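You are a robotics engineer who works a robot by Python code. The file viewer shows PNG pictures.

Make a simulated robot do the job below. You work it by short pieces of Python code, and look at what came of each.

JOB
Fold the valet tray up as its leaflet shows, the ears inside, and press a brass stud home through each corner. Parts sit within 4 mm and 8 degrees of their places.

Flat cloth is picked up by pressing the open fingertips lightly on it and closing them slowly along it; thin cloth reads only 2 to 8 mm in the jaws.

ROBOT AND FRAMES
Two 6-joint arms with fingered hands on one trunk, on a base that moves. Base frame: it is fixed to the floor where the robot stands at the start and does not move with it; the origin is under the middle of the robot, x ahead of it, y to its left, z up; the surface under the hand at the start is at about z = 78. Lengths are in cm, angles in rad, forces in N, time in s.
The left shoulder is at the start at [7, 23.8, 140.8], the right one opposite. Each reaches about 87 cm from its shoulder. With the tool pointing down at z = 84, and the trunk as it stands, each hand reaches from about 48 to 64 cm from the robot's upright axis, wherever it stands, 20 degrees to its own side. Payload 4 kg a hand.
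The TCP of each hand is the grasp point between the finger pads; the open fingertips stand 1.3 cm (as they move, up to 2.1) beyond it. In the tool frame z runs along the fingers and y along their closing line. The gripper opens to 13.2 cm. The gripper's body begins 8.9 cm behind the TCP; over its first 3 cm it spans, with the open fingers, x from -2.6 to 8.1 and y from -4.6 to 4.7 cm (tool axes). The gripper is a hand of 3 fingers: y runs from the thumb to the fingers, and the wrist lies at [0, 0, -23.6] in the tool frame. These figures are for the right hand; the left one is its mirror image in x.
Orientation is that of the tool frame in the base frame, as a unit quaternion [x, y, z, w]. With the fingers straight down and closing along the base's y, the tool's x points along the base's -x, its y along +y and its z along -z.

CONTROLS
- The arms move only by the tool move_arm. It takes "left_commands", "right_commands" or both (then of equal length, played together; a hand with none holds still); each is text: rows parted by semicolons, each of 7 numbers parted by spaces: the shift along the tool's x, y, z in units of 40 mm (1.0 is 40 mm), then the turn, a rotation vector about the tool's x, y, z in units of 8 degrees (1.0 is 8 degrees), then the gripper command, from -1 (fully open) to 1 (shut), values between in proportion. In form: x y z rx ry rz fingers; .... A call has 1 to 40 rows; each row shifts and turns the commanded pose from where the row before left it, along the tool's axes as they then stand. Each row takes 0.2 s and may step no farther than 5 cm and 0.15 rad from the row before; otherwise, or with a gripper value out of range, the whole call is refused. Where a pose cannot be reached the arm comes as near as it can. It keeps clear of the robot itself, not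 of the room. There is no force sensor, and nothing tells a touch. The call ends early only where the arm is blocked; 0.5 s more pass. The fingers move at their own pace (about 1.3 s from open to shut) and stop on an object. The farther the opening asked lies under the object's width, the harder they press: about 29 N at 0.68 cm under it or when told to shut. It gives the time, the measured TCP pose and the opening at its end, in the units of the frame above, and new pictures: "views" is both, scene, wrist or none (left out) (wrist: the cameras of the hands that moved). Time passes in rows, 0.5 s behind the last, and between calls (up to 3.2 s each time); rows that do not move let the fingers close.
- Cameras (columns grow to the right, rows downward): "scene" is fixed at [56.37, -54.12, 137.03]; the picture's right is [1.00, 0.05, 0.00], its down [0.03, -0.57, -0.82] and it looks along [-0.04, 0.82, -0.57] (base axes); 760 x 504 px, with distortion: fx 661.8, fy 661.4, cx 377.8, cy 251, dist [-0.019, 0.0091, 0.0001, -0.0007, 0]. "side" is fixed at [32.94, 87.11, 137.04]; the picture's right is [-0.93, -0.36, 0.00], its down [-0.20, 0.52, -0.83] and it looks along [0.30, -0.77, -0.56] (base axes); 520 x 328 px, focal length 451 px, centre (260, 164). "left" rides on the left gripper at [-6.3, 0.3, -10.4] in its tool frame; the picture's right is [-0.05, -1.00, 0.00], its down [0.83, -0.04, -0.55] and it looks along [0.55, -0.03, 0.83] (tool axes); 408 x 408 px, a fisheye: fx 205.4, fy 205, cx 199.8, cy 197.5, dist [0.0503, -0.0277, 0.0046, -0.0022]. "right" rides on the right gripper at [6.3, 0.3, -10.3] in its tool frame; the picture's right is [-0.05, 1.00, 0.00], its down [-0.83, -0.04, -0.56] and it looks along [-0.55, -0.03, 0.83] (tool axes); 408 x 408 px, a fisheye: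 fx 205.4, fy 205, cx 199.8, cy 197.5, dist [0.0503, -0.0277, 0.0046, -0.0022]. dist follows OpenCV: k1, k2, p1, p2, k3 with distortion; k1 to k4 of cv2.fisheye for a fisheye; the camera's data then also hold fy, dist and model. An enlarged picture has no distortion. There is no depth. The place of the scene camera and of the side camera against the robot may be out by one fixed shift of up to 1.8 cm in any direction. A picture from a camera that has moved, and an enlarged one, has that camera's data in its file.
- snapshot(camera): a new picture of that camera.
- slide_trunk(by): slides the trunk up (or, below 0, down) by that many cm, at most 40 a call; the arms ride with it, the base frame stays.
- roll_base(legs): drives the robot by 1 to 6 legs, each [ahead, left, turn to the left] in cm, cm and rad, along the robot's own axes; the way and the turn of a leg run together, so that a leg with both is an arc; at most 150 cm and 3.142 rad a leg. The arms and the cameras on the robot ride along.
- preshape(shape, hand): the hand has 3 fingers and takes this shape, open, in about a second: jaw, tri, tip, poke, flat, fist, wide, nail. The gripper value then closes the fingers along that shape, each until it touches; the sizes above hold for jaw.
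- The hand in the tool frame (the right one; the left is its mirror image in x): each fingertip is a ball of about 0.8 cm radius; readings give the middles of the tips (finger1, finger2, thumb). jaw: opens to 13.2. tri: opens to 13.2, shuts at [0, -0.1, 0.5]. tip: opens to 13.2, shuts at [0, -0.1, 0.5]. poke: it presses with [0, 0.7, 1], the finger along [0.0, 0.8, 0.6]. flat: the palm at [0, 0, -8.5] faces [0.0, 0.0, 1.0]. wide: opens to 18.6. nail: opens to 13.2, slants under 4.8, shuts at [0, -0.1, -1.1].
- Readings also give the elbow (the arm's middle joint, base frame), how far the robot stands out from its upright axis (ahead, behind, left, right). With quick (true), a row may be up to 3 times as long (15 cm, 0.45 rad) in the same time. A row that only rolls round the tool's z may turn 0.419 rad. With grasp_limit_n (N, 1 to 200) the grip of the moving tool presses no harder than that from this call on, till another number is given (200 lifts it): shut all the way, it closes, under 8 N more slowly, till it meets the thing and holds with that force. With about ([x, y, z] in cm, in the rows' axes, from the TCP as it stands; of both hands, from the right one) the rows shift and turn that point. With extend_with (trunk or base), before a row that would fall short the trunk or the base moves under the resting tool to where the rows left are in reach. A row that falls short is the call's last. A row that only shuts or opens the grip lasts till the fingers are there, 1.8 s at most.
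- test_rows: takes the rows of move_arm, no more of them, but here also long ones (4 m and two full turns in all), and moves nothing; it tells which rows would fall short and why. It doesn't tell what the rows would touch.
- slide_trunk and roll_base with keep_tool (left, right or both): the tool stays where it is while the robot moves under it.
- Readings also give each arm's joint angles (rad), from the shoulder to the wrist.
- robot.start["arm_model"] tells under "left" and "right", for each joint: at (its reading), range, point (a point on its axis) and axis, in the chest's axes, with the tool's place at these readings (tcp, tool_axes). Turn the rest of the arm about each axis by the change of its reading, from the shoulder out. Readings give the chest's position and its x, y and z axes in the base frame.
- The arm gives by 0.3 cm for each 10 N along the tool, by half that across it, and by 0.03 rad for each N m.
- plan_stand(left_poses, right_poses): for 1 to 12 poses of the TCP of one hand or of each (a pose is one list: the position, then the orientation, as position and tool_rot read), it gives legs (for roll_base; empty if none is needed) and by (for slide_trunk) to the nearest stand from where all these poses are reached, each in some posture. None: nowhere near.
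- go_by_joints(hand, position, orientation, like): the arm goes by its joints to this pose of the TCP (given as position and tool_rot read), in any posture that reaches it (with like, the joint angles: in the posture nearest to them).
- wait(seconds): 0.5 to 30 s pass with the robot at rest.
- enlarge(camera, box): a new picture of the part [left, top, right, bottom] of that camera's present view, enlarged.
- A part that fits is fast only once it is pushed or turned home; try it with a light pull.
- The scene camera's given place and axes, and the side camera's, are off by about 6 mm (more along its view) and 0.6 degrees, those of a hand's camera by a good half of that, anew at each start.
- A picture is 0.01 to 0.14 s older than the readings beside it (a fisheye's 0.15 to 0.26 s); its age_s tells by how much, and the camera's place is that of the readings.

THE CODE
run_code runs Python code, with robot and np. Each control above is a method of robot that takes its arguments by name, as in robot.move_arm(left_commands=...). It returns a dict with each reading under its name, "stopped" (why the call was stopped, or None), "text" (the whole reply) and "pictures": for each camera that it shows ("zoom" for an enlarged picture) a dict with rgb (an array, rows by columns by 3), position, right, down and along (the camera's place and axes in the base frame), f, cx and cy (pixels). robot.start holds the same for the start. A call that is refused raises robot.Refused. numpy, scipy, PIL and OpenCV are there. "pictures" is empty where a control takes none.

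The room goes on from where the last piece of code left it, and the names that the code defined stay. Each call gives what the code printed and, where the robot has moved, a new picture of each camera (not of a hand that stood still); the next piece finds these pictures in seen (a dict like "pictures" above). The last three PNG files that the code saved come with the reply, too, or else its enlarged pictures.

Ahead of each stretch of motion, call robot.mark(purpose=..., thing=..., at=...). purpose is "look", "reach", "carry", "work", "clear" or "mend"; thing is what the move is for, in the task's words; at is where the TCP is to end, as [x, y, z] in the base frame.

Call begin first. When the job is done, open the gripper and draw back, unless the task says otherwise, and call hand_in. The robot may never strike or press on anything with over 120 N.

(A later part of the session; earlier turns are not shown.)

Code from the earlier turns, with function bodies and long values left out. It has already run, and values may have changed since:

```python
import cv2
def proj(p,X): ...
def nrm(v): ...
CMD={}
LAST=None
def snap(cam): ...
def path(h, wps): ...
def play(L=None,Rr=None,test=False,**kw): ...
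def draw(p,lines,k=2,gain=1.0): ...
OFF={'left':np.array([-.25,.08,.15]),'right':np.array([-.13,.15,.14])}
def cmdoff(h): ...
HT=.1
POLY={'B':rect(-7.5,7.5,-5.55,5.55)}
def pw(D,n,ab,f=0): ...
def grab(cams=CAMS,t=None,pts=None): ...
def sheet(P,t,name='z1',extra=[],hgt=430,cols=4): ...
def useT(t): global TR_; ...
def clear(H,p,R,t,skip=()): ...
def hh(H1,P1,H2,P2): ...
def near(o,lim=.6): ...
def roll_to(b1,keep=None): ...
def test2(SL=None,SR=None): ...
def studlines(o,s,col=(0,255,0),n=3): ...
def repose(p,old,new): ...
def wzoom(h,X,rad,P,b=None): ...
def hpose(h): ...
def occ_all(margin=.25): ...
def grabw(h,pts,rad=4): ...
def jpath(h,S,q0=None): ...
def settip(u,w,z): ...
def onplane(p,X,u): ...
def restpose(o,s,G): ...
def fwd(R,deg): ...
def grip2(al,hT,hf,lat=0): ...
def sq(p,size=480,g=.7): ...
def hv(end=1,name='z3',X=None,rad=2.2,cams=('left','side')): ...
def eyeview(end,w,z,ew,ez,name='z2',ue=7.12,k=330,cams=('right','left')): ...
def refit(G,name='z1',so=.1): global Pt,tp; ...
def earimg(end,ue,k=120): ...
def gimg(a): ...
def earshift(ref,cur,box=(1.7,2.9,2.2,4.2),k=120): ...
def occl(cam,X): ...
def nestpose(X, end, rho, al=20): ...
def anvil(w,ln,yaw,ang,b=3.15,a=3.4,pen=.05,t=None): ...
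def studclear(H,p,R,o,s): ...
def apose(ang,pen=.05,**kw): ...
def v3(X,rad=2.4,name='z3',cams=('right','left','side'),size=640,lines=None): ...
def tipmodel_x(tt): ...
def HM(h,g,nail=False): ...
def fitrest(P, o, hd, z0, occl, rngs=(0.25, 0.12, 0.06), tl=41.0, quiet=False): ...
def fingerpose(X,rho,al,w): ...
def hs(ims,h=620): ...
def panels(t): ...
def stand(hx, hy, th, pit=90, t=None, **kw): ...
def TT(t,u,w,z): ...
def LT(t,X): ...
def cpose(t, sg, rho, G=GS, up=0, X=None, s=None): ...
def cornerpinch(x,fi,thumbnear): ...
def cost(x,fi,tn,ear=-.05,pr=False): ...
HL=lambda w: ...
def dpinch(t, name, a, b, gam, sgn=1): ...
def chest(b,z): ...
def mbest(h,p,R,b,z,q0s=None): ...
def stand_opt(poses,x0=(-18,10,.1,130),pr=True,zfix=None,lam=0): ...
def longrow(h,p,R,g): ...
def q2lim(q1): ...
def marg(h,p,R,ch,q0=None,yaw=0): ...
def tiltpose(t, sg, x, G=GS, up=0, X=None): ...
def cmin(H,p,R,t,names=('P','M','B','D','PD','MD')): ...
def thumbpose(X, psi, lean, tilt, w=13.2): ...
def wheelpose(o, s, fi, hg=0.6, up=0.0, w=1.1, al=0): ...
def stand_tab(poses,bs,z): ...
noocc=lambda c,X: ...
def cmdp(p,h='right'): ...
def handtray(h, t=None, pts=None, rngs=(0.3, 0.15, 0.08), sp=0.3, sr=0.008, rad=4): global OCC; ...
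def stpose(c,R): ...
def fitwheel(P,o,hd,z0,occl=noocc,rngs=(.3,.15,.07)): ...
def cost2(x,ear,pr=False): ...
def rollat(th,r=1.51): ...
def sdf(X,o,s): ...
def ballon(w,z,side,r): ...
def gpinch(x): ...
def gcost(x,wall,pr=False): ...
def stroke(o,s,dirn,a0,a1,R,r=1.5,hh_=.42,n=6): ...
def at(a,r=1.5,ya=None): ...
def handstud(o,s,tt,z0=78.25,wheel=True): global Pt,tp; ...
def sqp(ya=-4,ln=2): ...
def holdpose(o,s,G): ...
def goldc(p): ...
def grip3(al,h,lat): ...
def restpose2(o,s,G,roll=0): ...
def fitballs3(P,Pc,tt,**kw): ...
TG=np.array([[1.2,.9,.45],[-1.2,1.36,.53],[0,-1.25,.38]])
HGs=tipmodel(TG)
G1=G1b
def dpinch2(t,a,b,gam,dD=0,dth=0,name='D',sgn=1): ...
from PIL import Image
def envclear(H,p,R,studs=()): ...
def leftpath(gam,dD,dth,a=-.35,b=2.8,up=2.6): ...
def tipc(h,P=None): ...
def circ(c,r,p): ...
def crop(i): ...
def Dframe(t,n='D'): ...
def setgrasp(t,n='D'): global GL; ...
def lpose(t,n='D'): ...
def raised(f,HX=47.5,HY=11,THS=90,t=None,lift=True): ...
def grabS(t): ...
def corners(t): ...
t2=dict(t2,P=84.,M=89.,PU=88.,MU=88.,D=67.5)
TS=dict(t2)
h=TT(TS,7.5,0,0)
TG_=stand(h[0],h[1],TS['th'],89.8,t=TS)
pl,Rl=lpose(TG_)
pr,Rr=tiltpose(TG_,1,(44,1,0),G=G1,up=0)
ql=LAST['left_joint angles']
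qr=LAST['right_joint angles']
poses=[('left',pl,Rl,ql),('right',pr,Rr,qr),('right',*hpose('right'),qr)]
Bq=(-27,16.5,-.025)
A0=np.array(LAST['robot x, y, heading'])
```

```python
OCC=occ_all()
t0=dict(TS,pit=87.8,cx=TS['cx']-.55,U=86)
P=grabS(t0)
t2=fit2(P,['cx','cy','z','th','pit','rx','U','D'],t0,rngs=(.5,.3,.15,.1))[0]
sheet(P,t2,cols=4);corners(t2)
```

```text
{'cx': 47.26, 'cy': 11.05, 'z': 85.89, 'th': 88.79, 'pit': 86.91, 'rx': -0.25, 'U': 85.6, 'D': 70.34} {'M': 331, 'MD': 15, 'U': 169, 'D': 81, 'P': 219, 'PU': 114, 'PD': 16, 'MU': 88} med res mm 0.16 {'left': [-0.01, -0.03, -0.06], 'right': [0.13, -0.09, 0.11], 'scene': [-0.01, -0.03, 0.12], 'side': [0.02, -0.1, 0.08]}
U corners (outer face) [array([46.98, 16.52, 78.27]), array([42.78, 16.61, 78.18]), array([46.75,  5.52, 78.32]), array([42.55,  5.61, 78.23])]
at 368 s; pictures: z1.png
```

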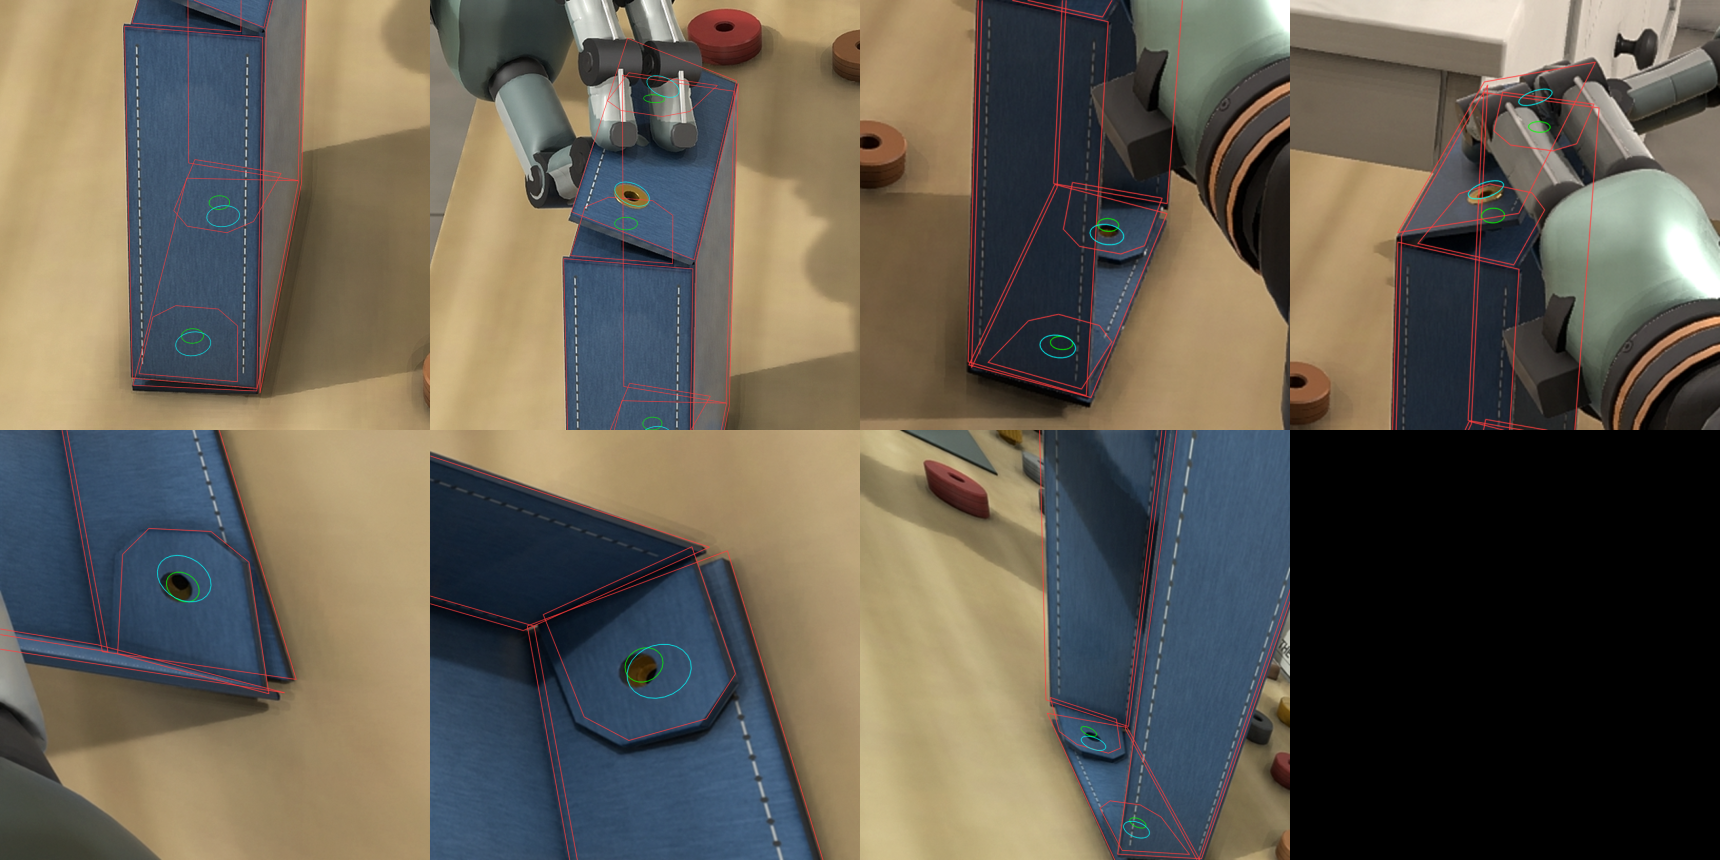

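```python
TS=dict(t2);setgrasp(TS);h=TT(TS,7.5,0,0);print(h)
TG_=stand(h[0],h[1],TS['th'],90.,t=TS,U=90.)
T90=dict(TG_,P=90.)
for x in[(40,0,0),(42,0,0),(44,0,0),(40,2,0),(42,2,0),(40,2,-2),(42,3,-2),(38,3,-2)]:
    p,R=tiltpose(T90,1,x,G=G1,up=0.16);print(x,p.round(2),near(clear(HGs,p,R,T90),.9))
```

```text
[46.85968229 11.02116514 78.39726084]
(40, 0, 0) [43.85 14.44 80.13] {'B': (0.4, 'f-1mid'), 'P': (0.1, 'Tnail'), 'PU': (-0.06, 'Tnail'), 'U': (0.2, 'Tnail'), 'table': (0.4, 'Tnail')}
(42, 0, 0) [43.85 14.41 80.13] {'B': (0.3, 'f-1mid'), 'P': (0.14, 'Tnail'), 'PU': (-0.06, 'Tnail'), 'U': (0.2, 'Tnail'), 'table': (0.4, 'Tnail')}
(44, 0, 0) [43.85 14.39 80.13] {'B': (0.21, 'f-1mid'), 'P': (0.17, 'Tnail'), 'PU': (-0.06, 'Tnail'), 'U': (0.2, 'Tnail'), 'table': (0.4, 'Tnail')}
(40, 2, 0) [43.85 14.38 80.12] {'B': (0.4, 'f-1mid'), 'P': (0.12, 'Tnail'), 'PU': (-0.01, 'Tnail'), 'U': (0.24, 'Tnail'), 'table': (0.44, 'Tnail')}
(42, 2, 0) [43.85 14.35 80.12] {'B': (0.3, 'f-1mid'), 'P': (0.16, 'Tnail'), 'PU': (-0.01, 'Tnail'), 'U': (0.24, 'Tnail'), 'table': (0.44, 'Tmid')}
(40, 2, -2) [43.91 14.37 80.15] {'B': (0.32, 'f-1mid'), 'P': (0.13, 'Tnail'), 'PU': (0.02, 'Tnail'), 'U': (0.3, 'Tnail'), 'table': (0.5, 'Tnail')}
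(42, 3, -2) [43.91 14.32 80.14] {'B': (0.22, 'f-1mid'), 'P': (0.18, 'Tnail'), 'PU': (0.05, 'Tnail'), 'U': (0.32, 'Tnail'), 'table': (0.52, 'Tnail')}
(38, 3, -2) [43.9  14.37 80.14] {'B': (0.42, 'f-1mid'), 'P': (0.11, 'Tnail'), 'PU': (0.05, 'Tnail'), 'U': (0.32, 'Tnail'), 'table': (0.52, 'Tnail')}
at 368 s; pictures: none, as the robot has not moved
```

```python
XI=(42,2,-1)
pi_,Ri=tiltpose(TG_,1,XI,G=G1,up=0.16);hd=nrm(Ri[:,2]*[1,1,0])
pso=pi_-1.1*hd+np.array([0,0,1.15]);print(pi_,pso)
SR=path('right',[(4,cmdp([40.6,.5,82.]),None,None),(4,cmdp([40.2,8.6,82.]),Ri,None),(5,cmdp(pso),Ri,None),(1,cmdp(pso),Ri,None)])
pl,Rl=lpose(TG_);p0=CMD['left'][0];print(pl-hpose('left')[0])
SL=path('left',[(2,p0+[-.1,0,-.22],None,None),(5,cmdp(pl,'left'),Rl,None)])
for i,(p,R,g) in enumerate(SR):
    c=clear(HGs,p+OFF['right'],R,TG_);o=p+OFF['right']+R@G1[0]
    print(i,(p+OFF['right']).round(1),near(c,1.2),hh(HM('left',1),(pl,Rl),HGs,(p+OFF['right'],R)),'stud',LT(TG_,o))
print([m for m,q in jpath('right',SR)],[m for m,q in jpath('left',SL)])
print(test2(SL,SR))
```

```text
[43.87699115 14.3518503  80.13321131] [43.05483939 13.62105178 81.28321131]
[-0.85661293 -0.0513089  -0.37872837]
0 [43.  -3.9 81.7] {} (15.51, 'Tnail', 'f+1ball') stud [  5.45 -14.84   2.91]
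1 [41.9 -2.6 81.8] {} (14.39, 'Tnail', 'f+1ball') stud [  5.27 -13.53   4.07]
2 [41.  -1.1 82. ] {} (13.28, 'Tnail', 'f+1ball') stud [  5.15 -12.08   4.94]
3 [40.6  0.5 82. ] {} (12.18, 'Tnail', 'f+1dist') stud [  5.1  -10.49   5.41]
4 [40.4  2.4 82. ] {} (10.9, 'Tnail', 'f+1mid') stud [ 5.1  -8.57  5.6 ]
5 [40.3  4.7 82. ] {'M': (0.49, 'f+1nail')} (9.28, 'Tmid', 'f+1ball') stud [ 5.1  -6.32  5.77]
6 [40.2  6.9 82. ] {'M': (-0.07, 'f-1nail')} (7.73, 'Tprox', 'f+1ball') stud [ 5.1  -4.15  5.89]
7 [40.2  8.6 82. ] {'M': (-0.25, 'f-1mid')} (6.62, 'Tprox', 'f+1ball') stud [ 5.09 -2.44  5.95]
8 [40.5 10.  81.9] {'M': (0.01, 'f-1mid')} (5.83, 'Tprox', 'f+1dist') stud [ 5.17 -1.04  5.68]
9 [41.2 11.3 81.7] {'M': (-0.13, 'f-1prox')} (5.25, 'Tprox', 'f+1mid') stud [5.35 0.33 5.  ]
10 [42.  12.5 81.5] {'M': (0.19, 'f-1prox')} (4.9, 'Tmid', 'f+1mid') stud [5.56 1.51 4.18]
11 [42.8 13.3 81.4] {'M': (0.6, 'f-1prox')} (4.61, 'Tprox', 'cam') stud [5.74 2.33 3.49]
12 [43.1 13.6 81.3] {'B': (1.07, 'f-1mid'), 'PU': (1.17, 'Tnail'), 'M': (0.74, 'f-1prox')} (4.19, 'Tprox', 'cam') stud [5.81 2.64 3.2 ]
13 [43.1 13.6 81.3] {'B': (1.07, 'f-1mid'), 'PU': (1.17, 'Tnail'), 'M': (0.74, 'f-1prox')} (4.19, 'Tprox', 'cam') stud [5.81 2.64 3.2 ]
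[0.43, 0.4, 0.36, 0.33, 0.28, 0.22, 0.17, 0.12, 0.09, 0.07, 0.06, 0.05, 0.05, 0.05] [0.11, 0.11, 0.11, 0.11, 0.11, 0.11, 0.11]
True
at 368 s; pictures: scene, side
```

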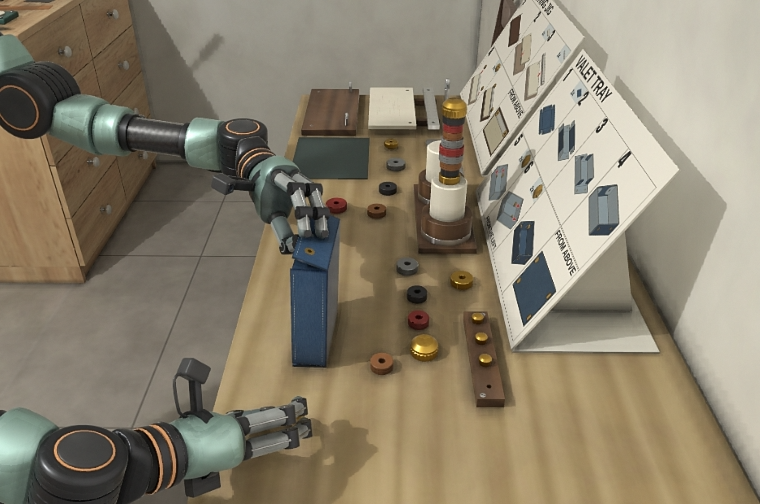

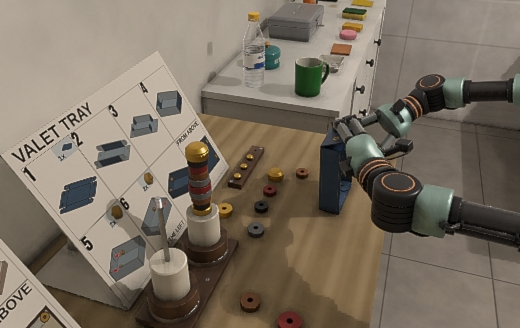

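```python
SR=path('right',[(4,cmdp([39.3,.8,82.]),None,None),(4,cmdp([38.4,9.2,82.]),Ri,None),(3,cmdp([40.6,12.7,81.7]),Ri,None),(3,cmdp(pso),Ri,None),(1,cmdp(pso),Ri,None)])
w=9
for i,(p,R,g) in enumerate(SR):
    c=clear(HGs,p+OFF['right'],R,TG_);w=min(w,min(v[0] for v in c.values()))
    print(i,(p+OFF['right']).round(1),near(c,1.2))
mm=[m for m,q in jpath('right',SR)];print(mm,w)
if w>.65 and min(mm)>.0 and test2(SL,SR):
    robot.mark(purpose='carry',thing='brass stud',at=[float(v) for v in pso])
    r=play(SL,SR);print(cmdoff('left'),cmdoff('right'))
```

```text
0 [42.6 -3.8 81.7] {}
1 [41.1 -2.4 81.8] {}
2 [40.  -0.9 82. ] {}
3 [39.3  0.8 82. ] {}
4 [38.9  2.8 82. ] {}
5 [38.7  5.1 82. ] {}
6 [38.5  7.4 82. ] {}
7 [38.4  9.2 82. ] {}
8 [38.8 10.7 81.9] {}
9 [39.7 11.9 81.8] {}
10 [40.6 12.7 81.7] {'M': (1.1, 'f-1prox')}
11 [41.6 13.2 81.5] {'M': (0.99, 'f-1prox')}
12 [42.6 13.5 81.4] {'M': (0.82, 'f-1prox')}
13 [43.1 13.6 81.3] {'B': (1.07, 'f-1mid'), 'PU': (1.17, 'Tnail'), 'M': (0.74, 'f-1prox')}
14 [43.1 13.6 81.3] {'B': (1.07, 'f-1mid'), 'PU': (1.17, 'Tnail'), 'M': (0.74, 'f-1prox')}
[0.43, 0.39, 0.35, 0.32, 0.27, 0.21, 0.15, 0.1, 0.07, 0.05, 0.04, 0.04, 0.05, 0.05, 0.05] 0.74
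t 371.9 stopped None base [-26.84, 16.28, -0.022] chest [-27.01, 16.27, 124.82]
left [44.15 11.08 94.  ] err [-0.14 -0.14  0.15] rot [ 0.2  0.4 -0.1] w 0.61 [[-1.2, 0.66, 0.35], [1.24, 0.73, 0.42], [-0.04, -0.72, 0.15]] [0.599, -0.138, 0.0, 0.887, 1.489, -0.904, -1.412]
right [42.89 13.47 81.44] err [ 0.27 -0.57  0.35] rot [0.6 0.1 0.6] w 0.91 [[1.17, 0.95, 0.33], [-1.17, 1.37, 0.52], [0.02, -1.23, 0.38]] [0.447, -0.143, 0.0, 0.976, 1.04, -0.695, -0.274]
(array([-0.26, -0.09,  0.1 ]), array([ 0.13, -0.06,  0.04])) (array([ 0.26, -0.44,  0.35]), array([-0.  , -0.13, -0.01]))
at 372 s; pictures: scene, right, left, side
```

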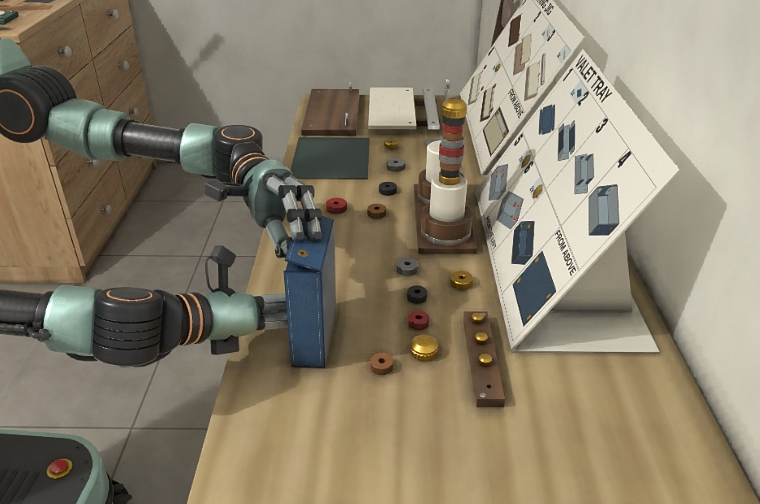

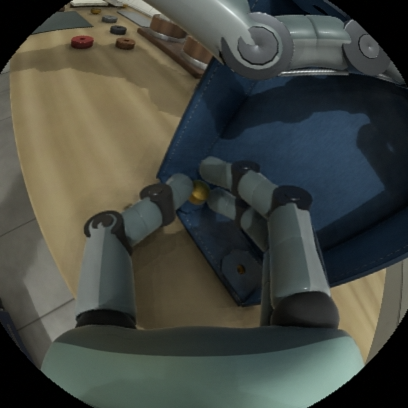

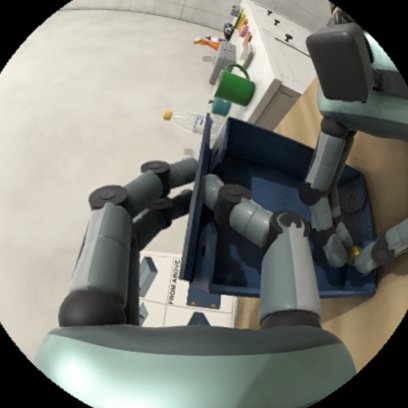

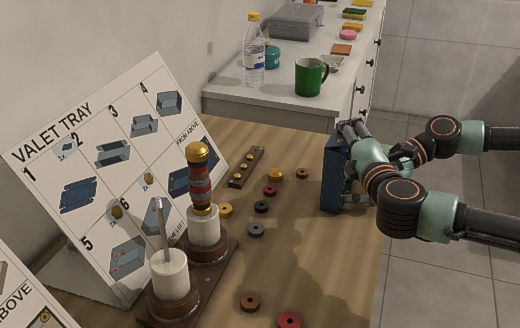

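```python
OFF['right']=np.array([.26,-.5,.35]);OFF['left']=np.array([-.2,-.12,.12])
OCC=occ_all()
P=grab(('scene','side'),TG_,[TT(TG_,5,0,2),TT(TG_,-5,0,2)])+grabw('left',[TT(TG_,7,b,2) for b in(4,-4)],3.5)+grabw('right',[TT(TG_,7,4,2),TT(TG_,7,-3,2),TT(TG_,0,5,2)],3.5)
t2=fit2(P,['cx','cy','z','th','pit','rx','U','D'],TG_,rngs=(.4,.25,.15,.1))[0]
sheet(P,t2,cols=3,hgt=560);corners(t2)
```

```text
{'cx': 46.8, 'cy': 11.02, 'z': 85.79, 'th': 88.86, 'pit': 89.21, 'rx': -0.36, 'U': 89.14, 'D': 72.55} {'M': 221, 'MD': 12, 'U': 87, 'D': 81, 'P': 271, 'PU': 24, 'PD': 11, 'MU': 65} med res mm 0.12 {'left': [0.02, -0.08, -0.03], 'right': [0.11, -0.18, -0.21], 'scene': [-0.01, -0.05, 0.12], 'side': [0.01, -0.08, 0.09]}
U corners (outer face) [array([46.8 , 16.47, 78.16]), array([42.6 , 16.55, 78.15]), array([46.58,  5.47, 78.23]), array([42.38,  5.56, 78.22])]
at 372 s; pictures: z1.png
```

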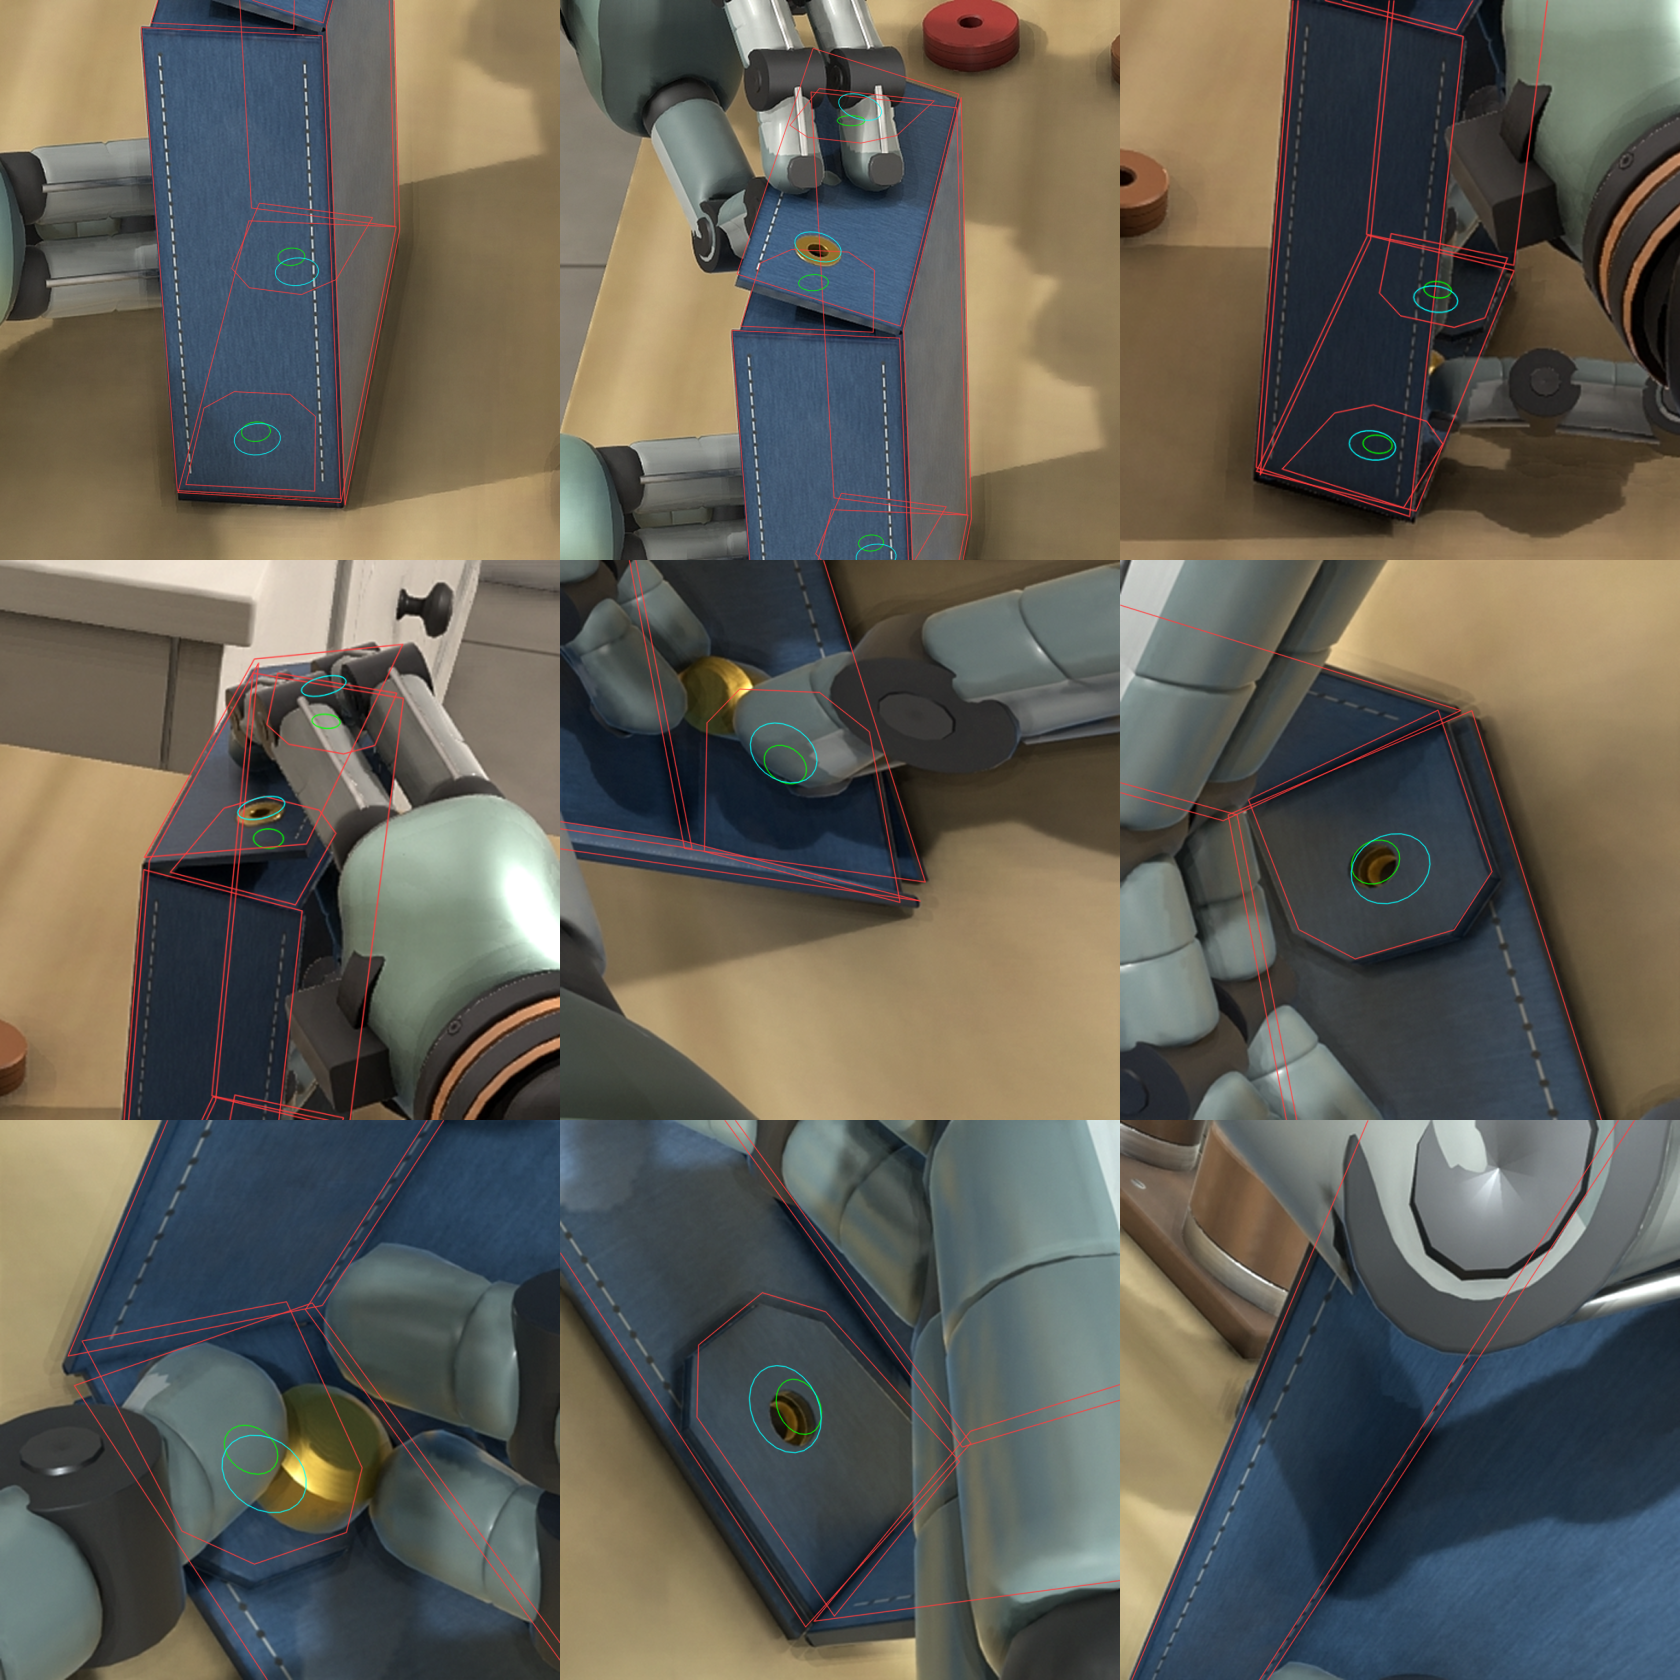

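```python
t3=fit2(P,['cx','cy','z','th','pit','rx','U','D','P','M','MU'],dict(t2,PU=89,MU=89),rngs=(.15,.1,.07))[0]
TS=dict(t3);useT(TS)
print(POLY['PU'],POLY['P'],POLY['U'],HT,TG)
```

```text
{'cx': 46.85, 'cy': 11.06, 'z': 85.84, 'th': 88.8, 'pit': 89.28, 'rx': -0.6, 'U': 89.86, 'D': 74.01, 'P': 90.28, 'M': 85.1, 'MU': 95.46} {'M': 206, 'MD': 13, 'D': 81, 'P': 221, 'PU': 19, 'PD': 3, 'MU': 49, 'U': 93} med res mm 0.08 {'left': [0.06, -0.26, 0.18], 'right': [0.38, 0.15, 0.24], 'scene': [-0.01, -0.08, 0.11], 'side': [0.02, -0.03, 0.03]}
[[0.   0.67]
 [2.8  1.02]
 [3.6  1.8 ]
 [3.6  3.28]
 [2.9  3.97]
 [0.   3.97]] [[-7.25  0.  ]
 [ 7.25  0.  ]
 [ 7.25  4.18]
 [-7.25  4.18]] [[-5.57  0.  ]
 [ 5.57  0.  ]
 [ 5.52  4.2 ]
 [-5.52  4.2 ]] 0.1 [[ 1.2   0.9   0.45]
 [-1.2   1.36  0.53]
 [ 0.   -1.25  0.38]]
at 372 s; pictures: none, as the robot has not moved
```

```python
TS=dict(t2,PU=89.,MU=89.);useT(TS)
Xc=TT(TS,7.0,3.6,2.3)
Pr,PPr=handtray('right',TS,pts=[Xc,TT(TS,7,-3,2),TT(TS,2,5,2)],rngs=(.3,.15,.08),rad=3.6)
Pl_,PPl=handtray('left',TS,pts=[Xc,TT(TS,7,-3,2)],rngs=(.2,.12,.08),rad=3.8)
def wire2(t,names=('B','P','PU','U','M','MU')):
    D=panels(t);L=[];a=np.linspace(0,2*np.pi,25);ci=np.stack([np.cos(a),np.sin(a)],1)
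    for n in names:
        Pn=POLY[n];Pc=np.vstack([Pn,Pn[:1]]);Pc=np.vstack([np.linspace(Pc[i],Pc[i+1],6) for i in range(len(Pn))])
        L.append((pw(D,n,Pc,HT),(255,60,60)));L.append((pw(D,n,Pc,-HT),(255,170,0)))
        if len(n)==2: L.append((pw(D,n,(2.1,2.48)+.375*ci,HT),(0,255,0)))
        if n in 'UD':
            for s_ in(1,-1): L.append((pw(D,n,(3.4*s_,2.5)+.255*ci,HT),(0,255,255)))
    return L
def show2(ps,L,name='z1',size=900,gamma=.55,raw=True):
    rowsI=[]
    for p in ps:
        q=dict(p,rgb=(255*(p['rgb']/255.)**gamma).astype(np.uint8));Lv=[l for l in L if ((l[0]-p['position'])@p['along']).min()>.5]
        ii=[]
        for l in ([[],Lv] if raw else [Lv]):
            im=draw(q,l,k=3);h,w=im.shape[:2];m=min(h,w);ii.append(cv2.resize(im[(h-m)//2:(h+m)//2,(w-m)//2:(w+m)//2],(size,size),interpolation=cv2.INTER_AREA))
        rowsI.append(np.hstack(ii))
    Image.fromarray(np.vstack(rowsI) if raw else np.hstack(rowsI)).save(name+'.png')
o=Pr[0]+Pr[1]@G1[0];s=Pr[1]@G1[1];print('stud root in tray',LT(TS,o),s.round(3))
show2([PPr[0],PPl[0]],wire2(TS)+studlines(o,s,n=4))
```

```text
right shift [-0.02  0.1   0.27] rot deg [-0.04  0.1   0.38] n 182 res 0.17
left shift [-0.01 -0.04 -0.07] rot deg [-0.09  0.09  0.04] n 99 res 0.06
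stud root in tray [5.55 2.7  3.25] [-0.019  0.034 -0.999]
at 372 s; pictures: z1.png
```

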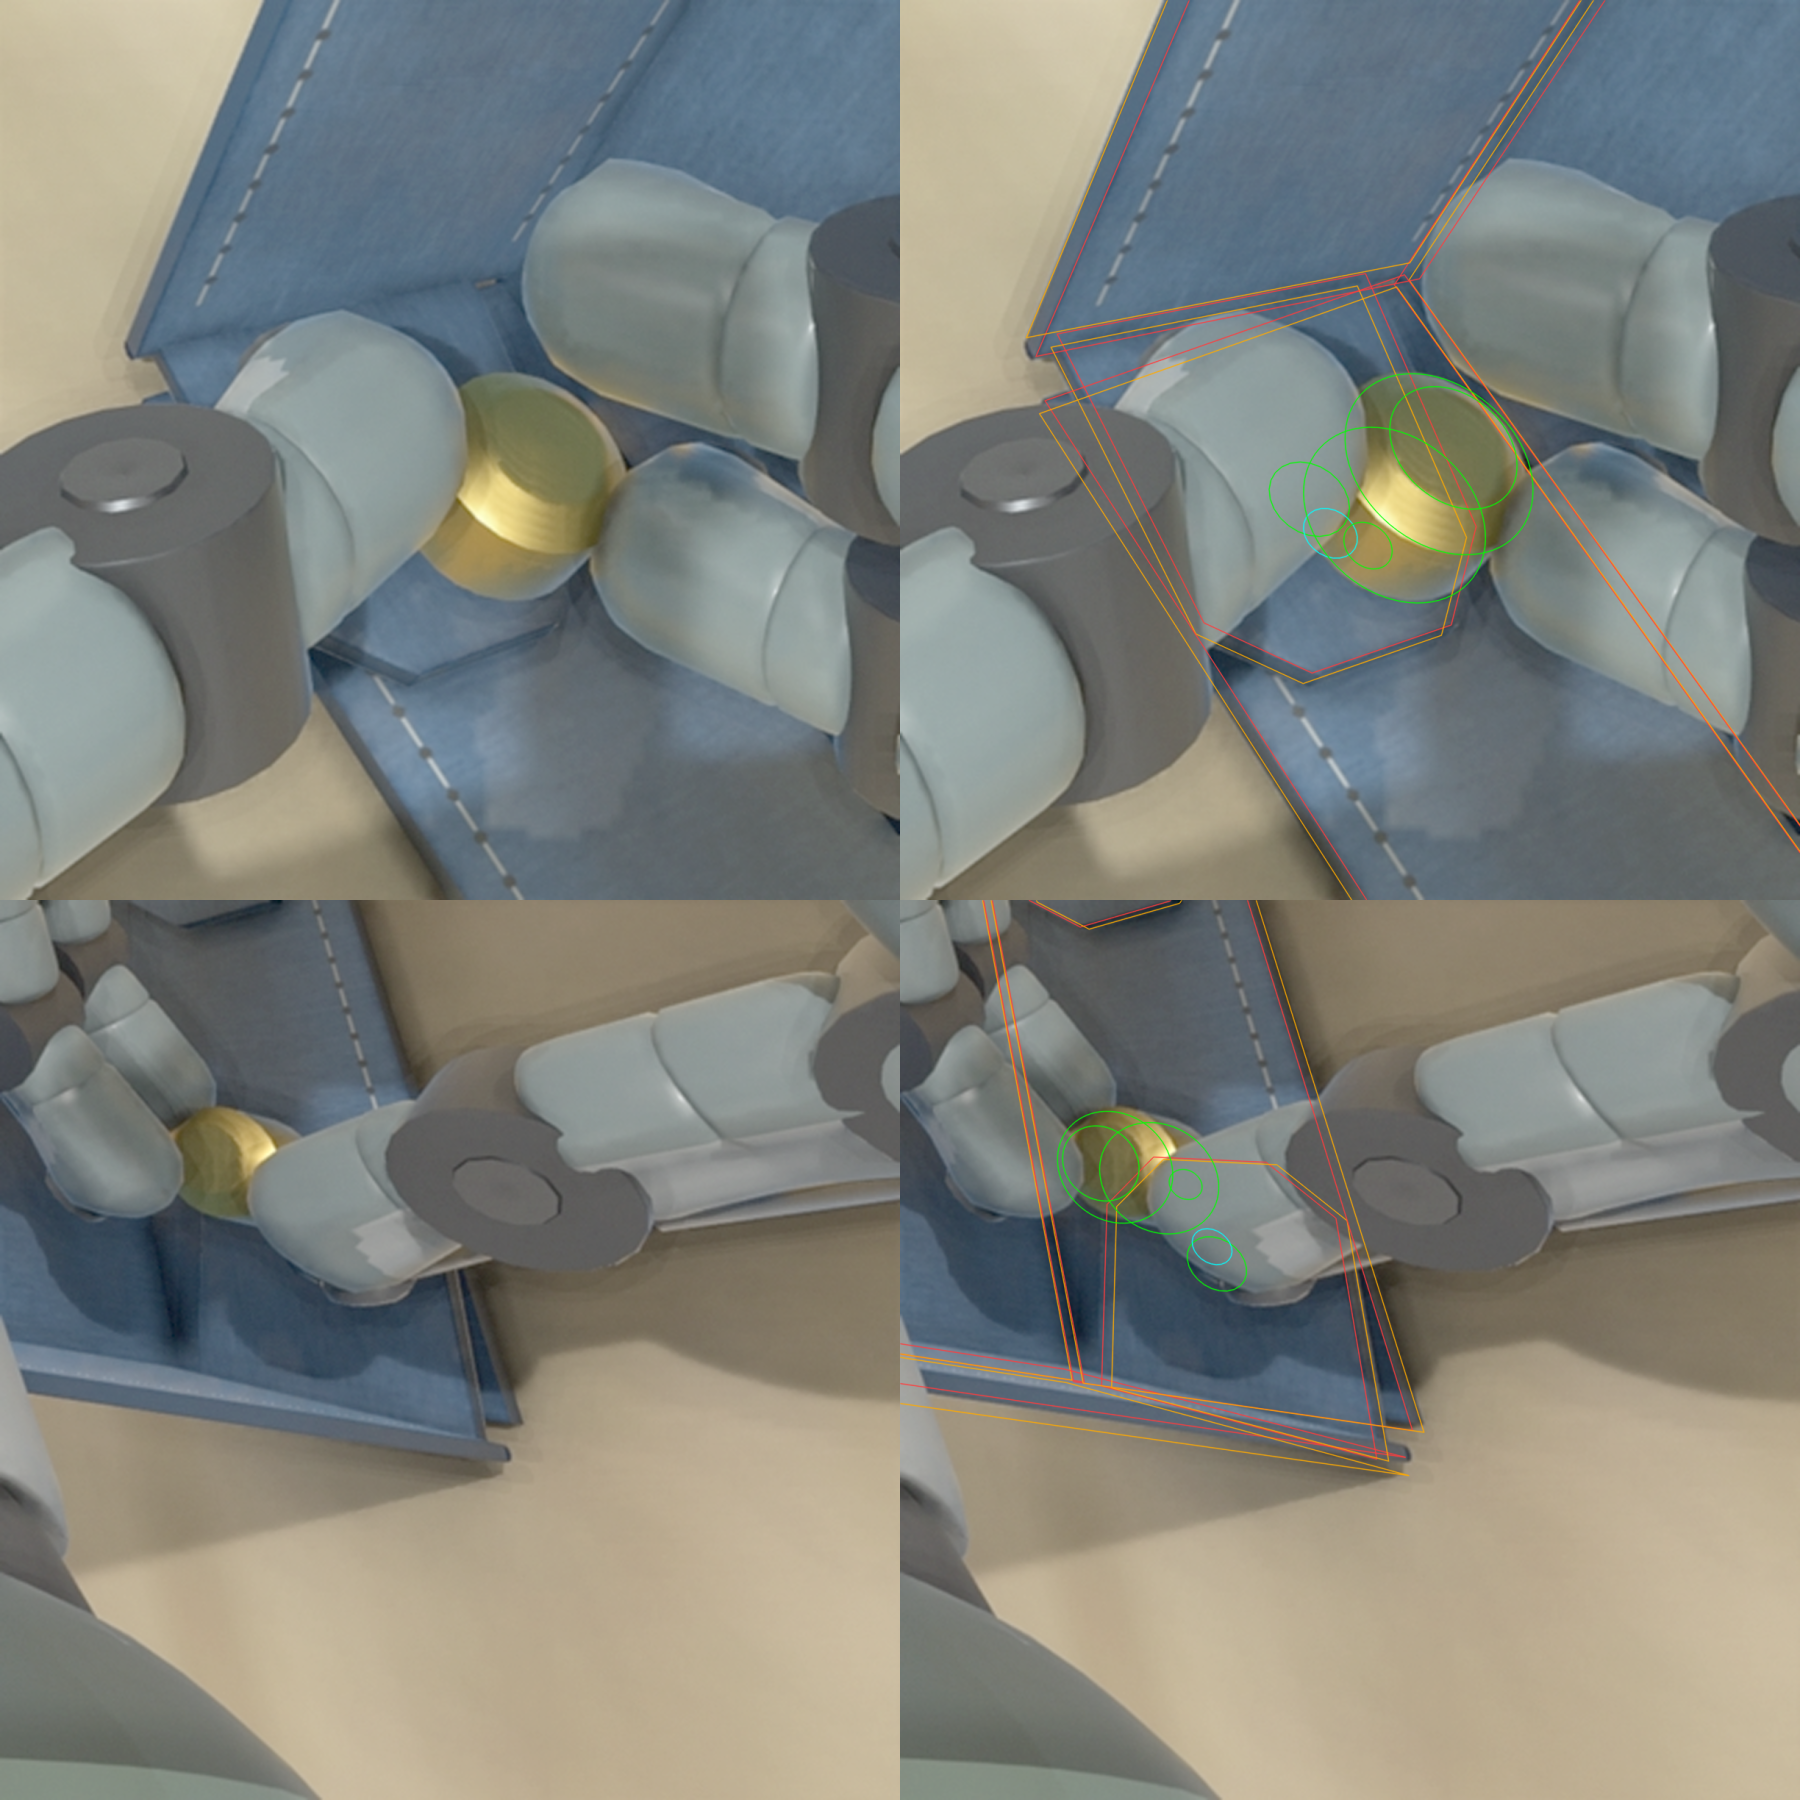

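```python
Xm=TT(TS,7.2,-3.4,2.5)
pa=repose(wzoom('right',Xm,1.3,hpose('right')),hpose('right'),Pr);pb=repose(wzoom('left',Xm,1.3,hpose('left')),hpose('left'),Pl_)
show2([pa,pb],wire2(TS),size=750)
```

```text
at 372 s; pictures: z1.png
```

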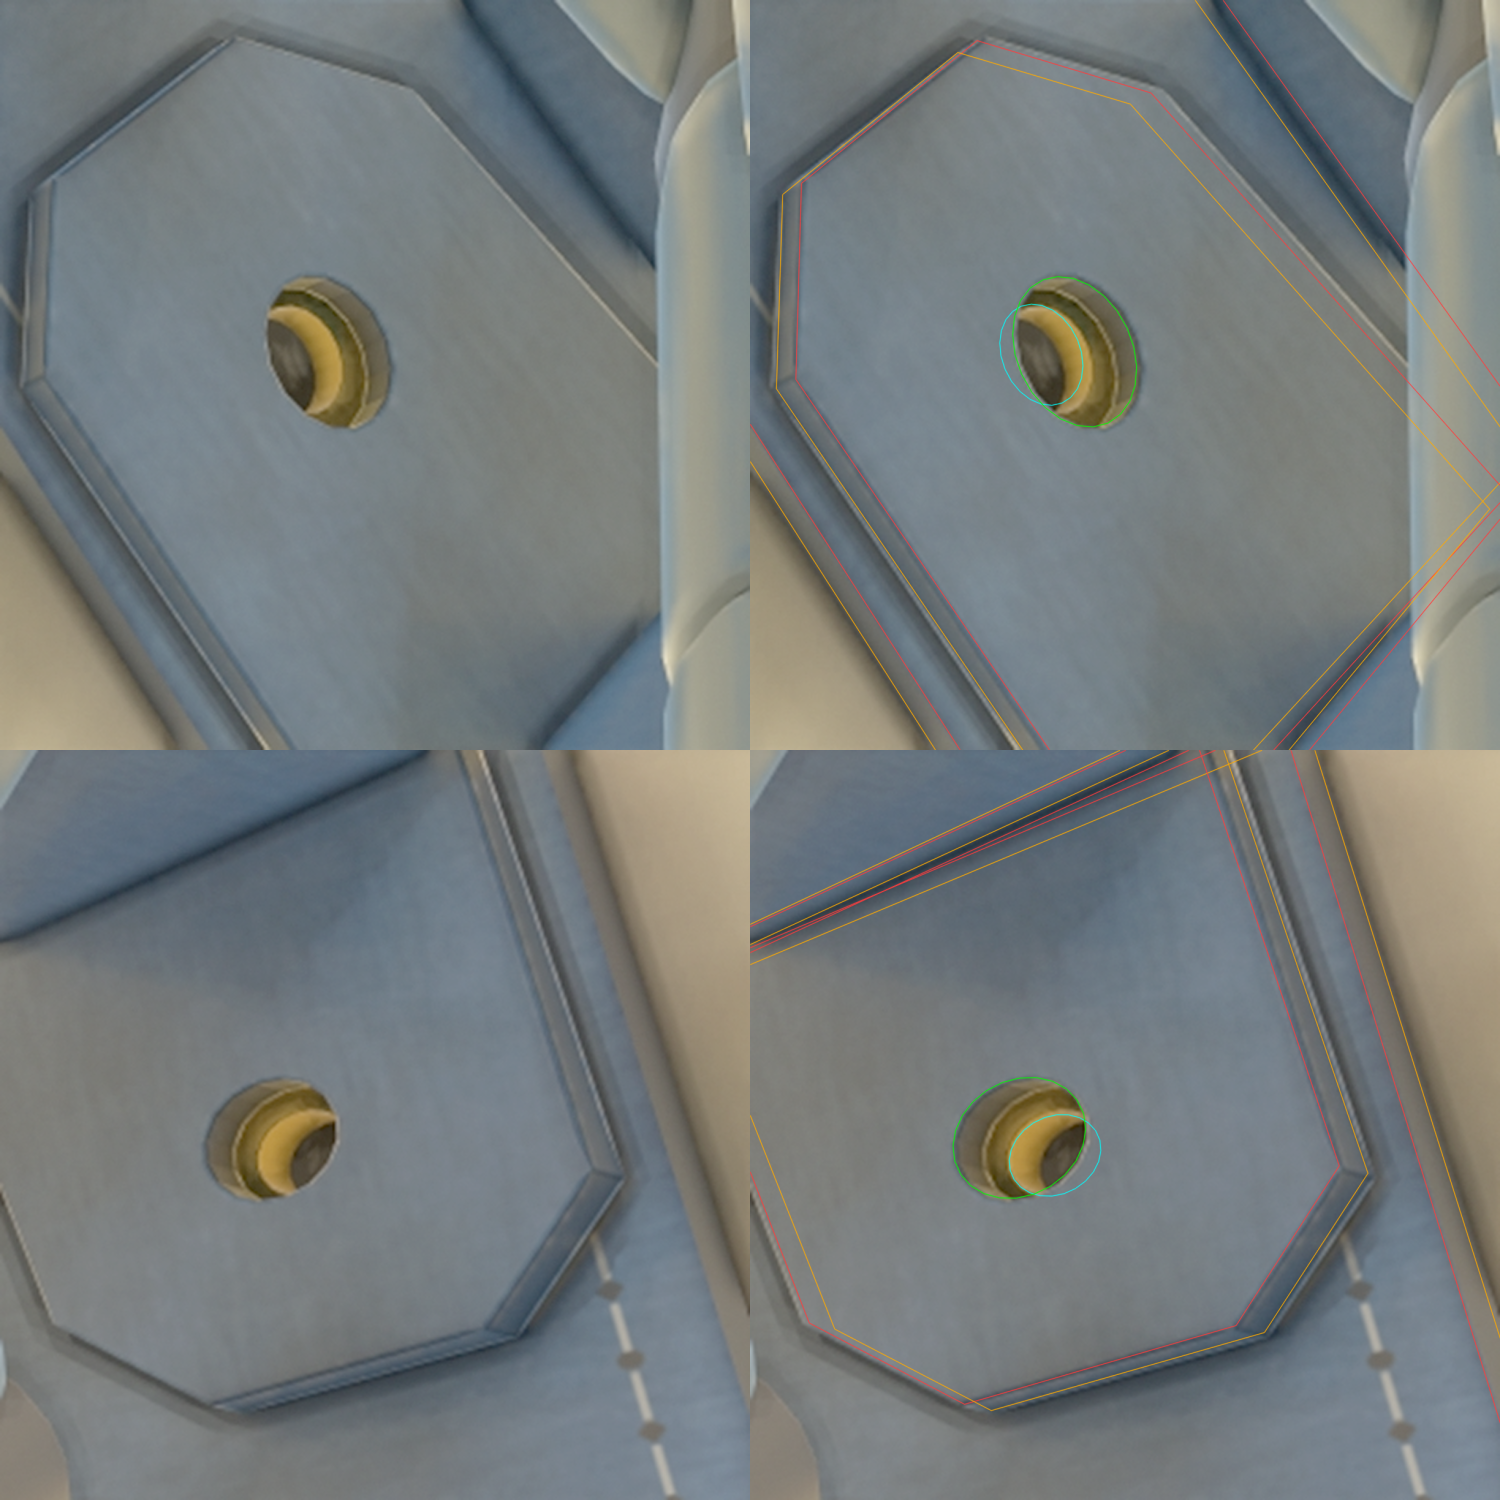

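```python
def rect(ps,t,n,ar,br,k=120,f=HT):
    o,e1,e2,nn=panels(t)[n];A,B=np.meshgrid(np.arange(ar[0],ar[1],1/k),np.arange(br[1],br[0],-1/k));X=o+A[...,None]*e1+B[...,None]*e2+f*nn
    out=np.zeros(A.shape+(3,),np.uint8);best=np.full(A.shape,9.)
    for p in ps:
        q=proj(p,X.reshape(-1,3)).reshape(A.shape+(2,)).astype(np.float32);h,w=p['rgb'].shape[:2]
        d=np.maximum(abs(q[...,0]/w-.5),abs(q[...,1]/h-.5));im=cv2.remap(p['rgb'],q[...,0],q[...,1],cv2.INTER_CUBIC);m=(d<.495)&(d<best);out[m]=im[m];best[m]=d[m]
    return out
def wz(h,X,rad,P,b=None): return repose(wzoom(h,X,rad,hpose(h),b),hpose(h),P)
ims=[]
for h,PP in(('right',Pr),('left',Pl_)):
    b=snap(h);ps=[wz(h,TT(TS,7.4,w_,3.2),2.6,PP,b) for w_ in(-4.2,-1.4,1.4,4.2)]
    im=rect(ps,TS,'U',(-6,6),(1.8,4.6),k=150);im=(255*(im/255.)**.55).astype(np.uint8)
    for a in range(-5,6): cv2.line(im,(int((a+6)*150),0),(int((a+6)*150),25),(255,0,0),1)
    for b_ in(2,3,4): cv2.line(im,(0,int((4.6-b_)*150)),(40,int((4.6-b_)*150)),(255,0,0),1)
    for a in(-3.4,3.4): cv2.circle(im,(int((a+6)*150),int(2.1*150)),38,(0,255,255),1)
    ims.append(im)
Image.fromarray(np.vstack(ims)).save('z1.png')
```

```text
at 372 s; pictures: z1.png
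```

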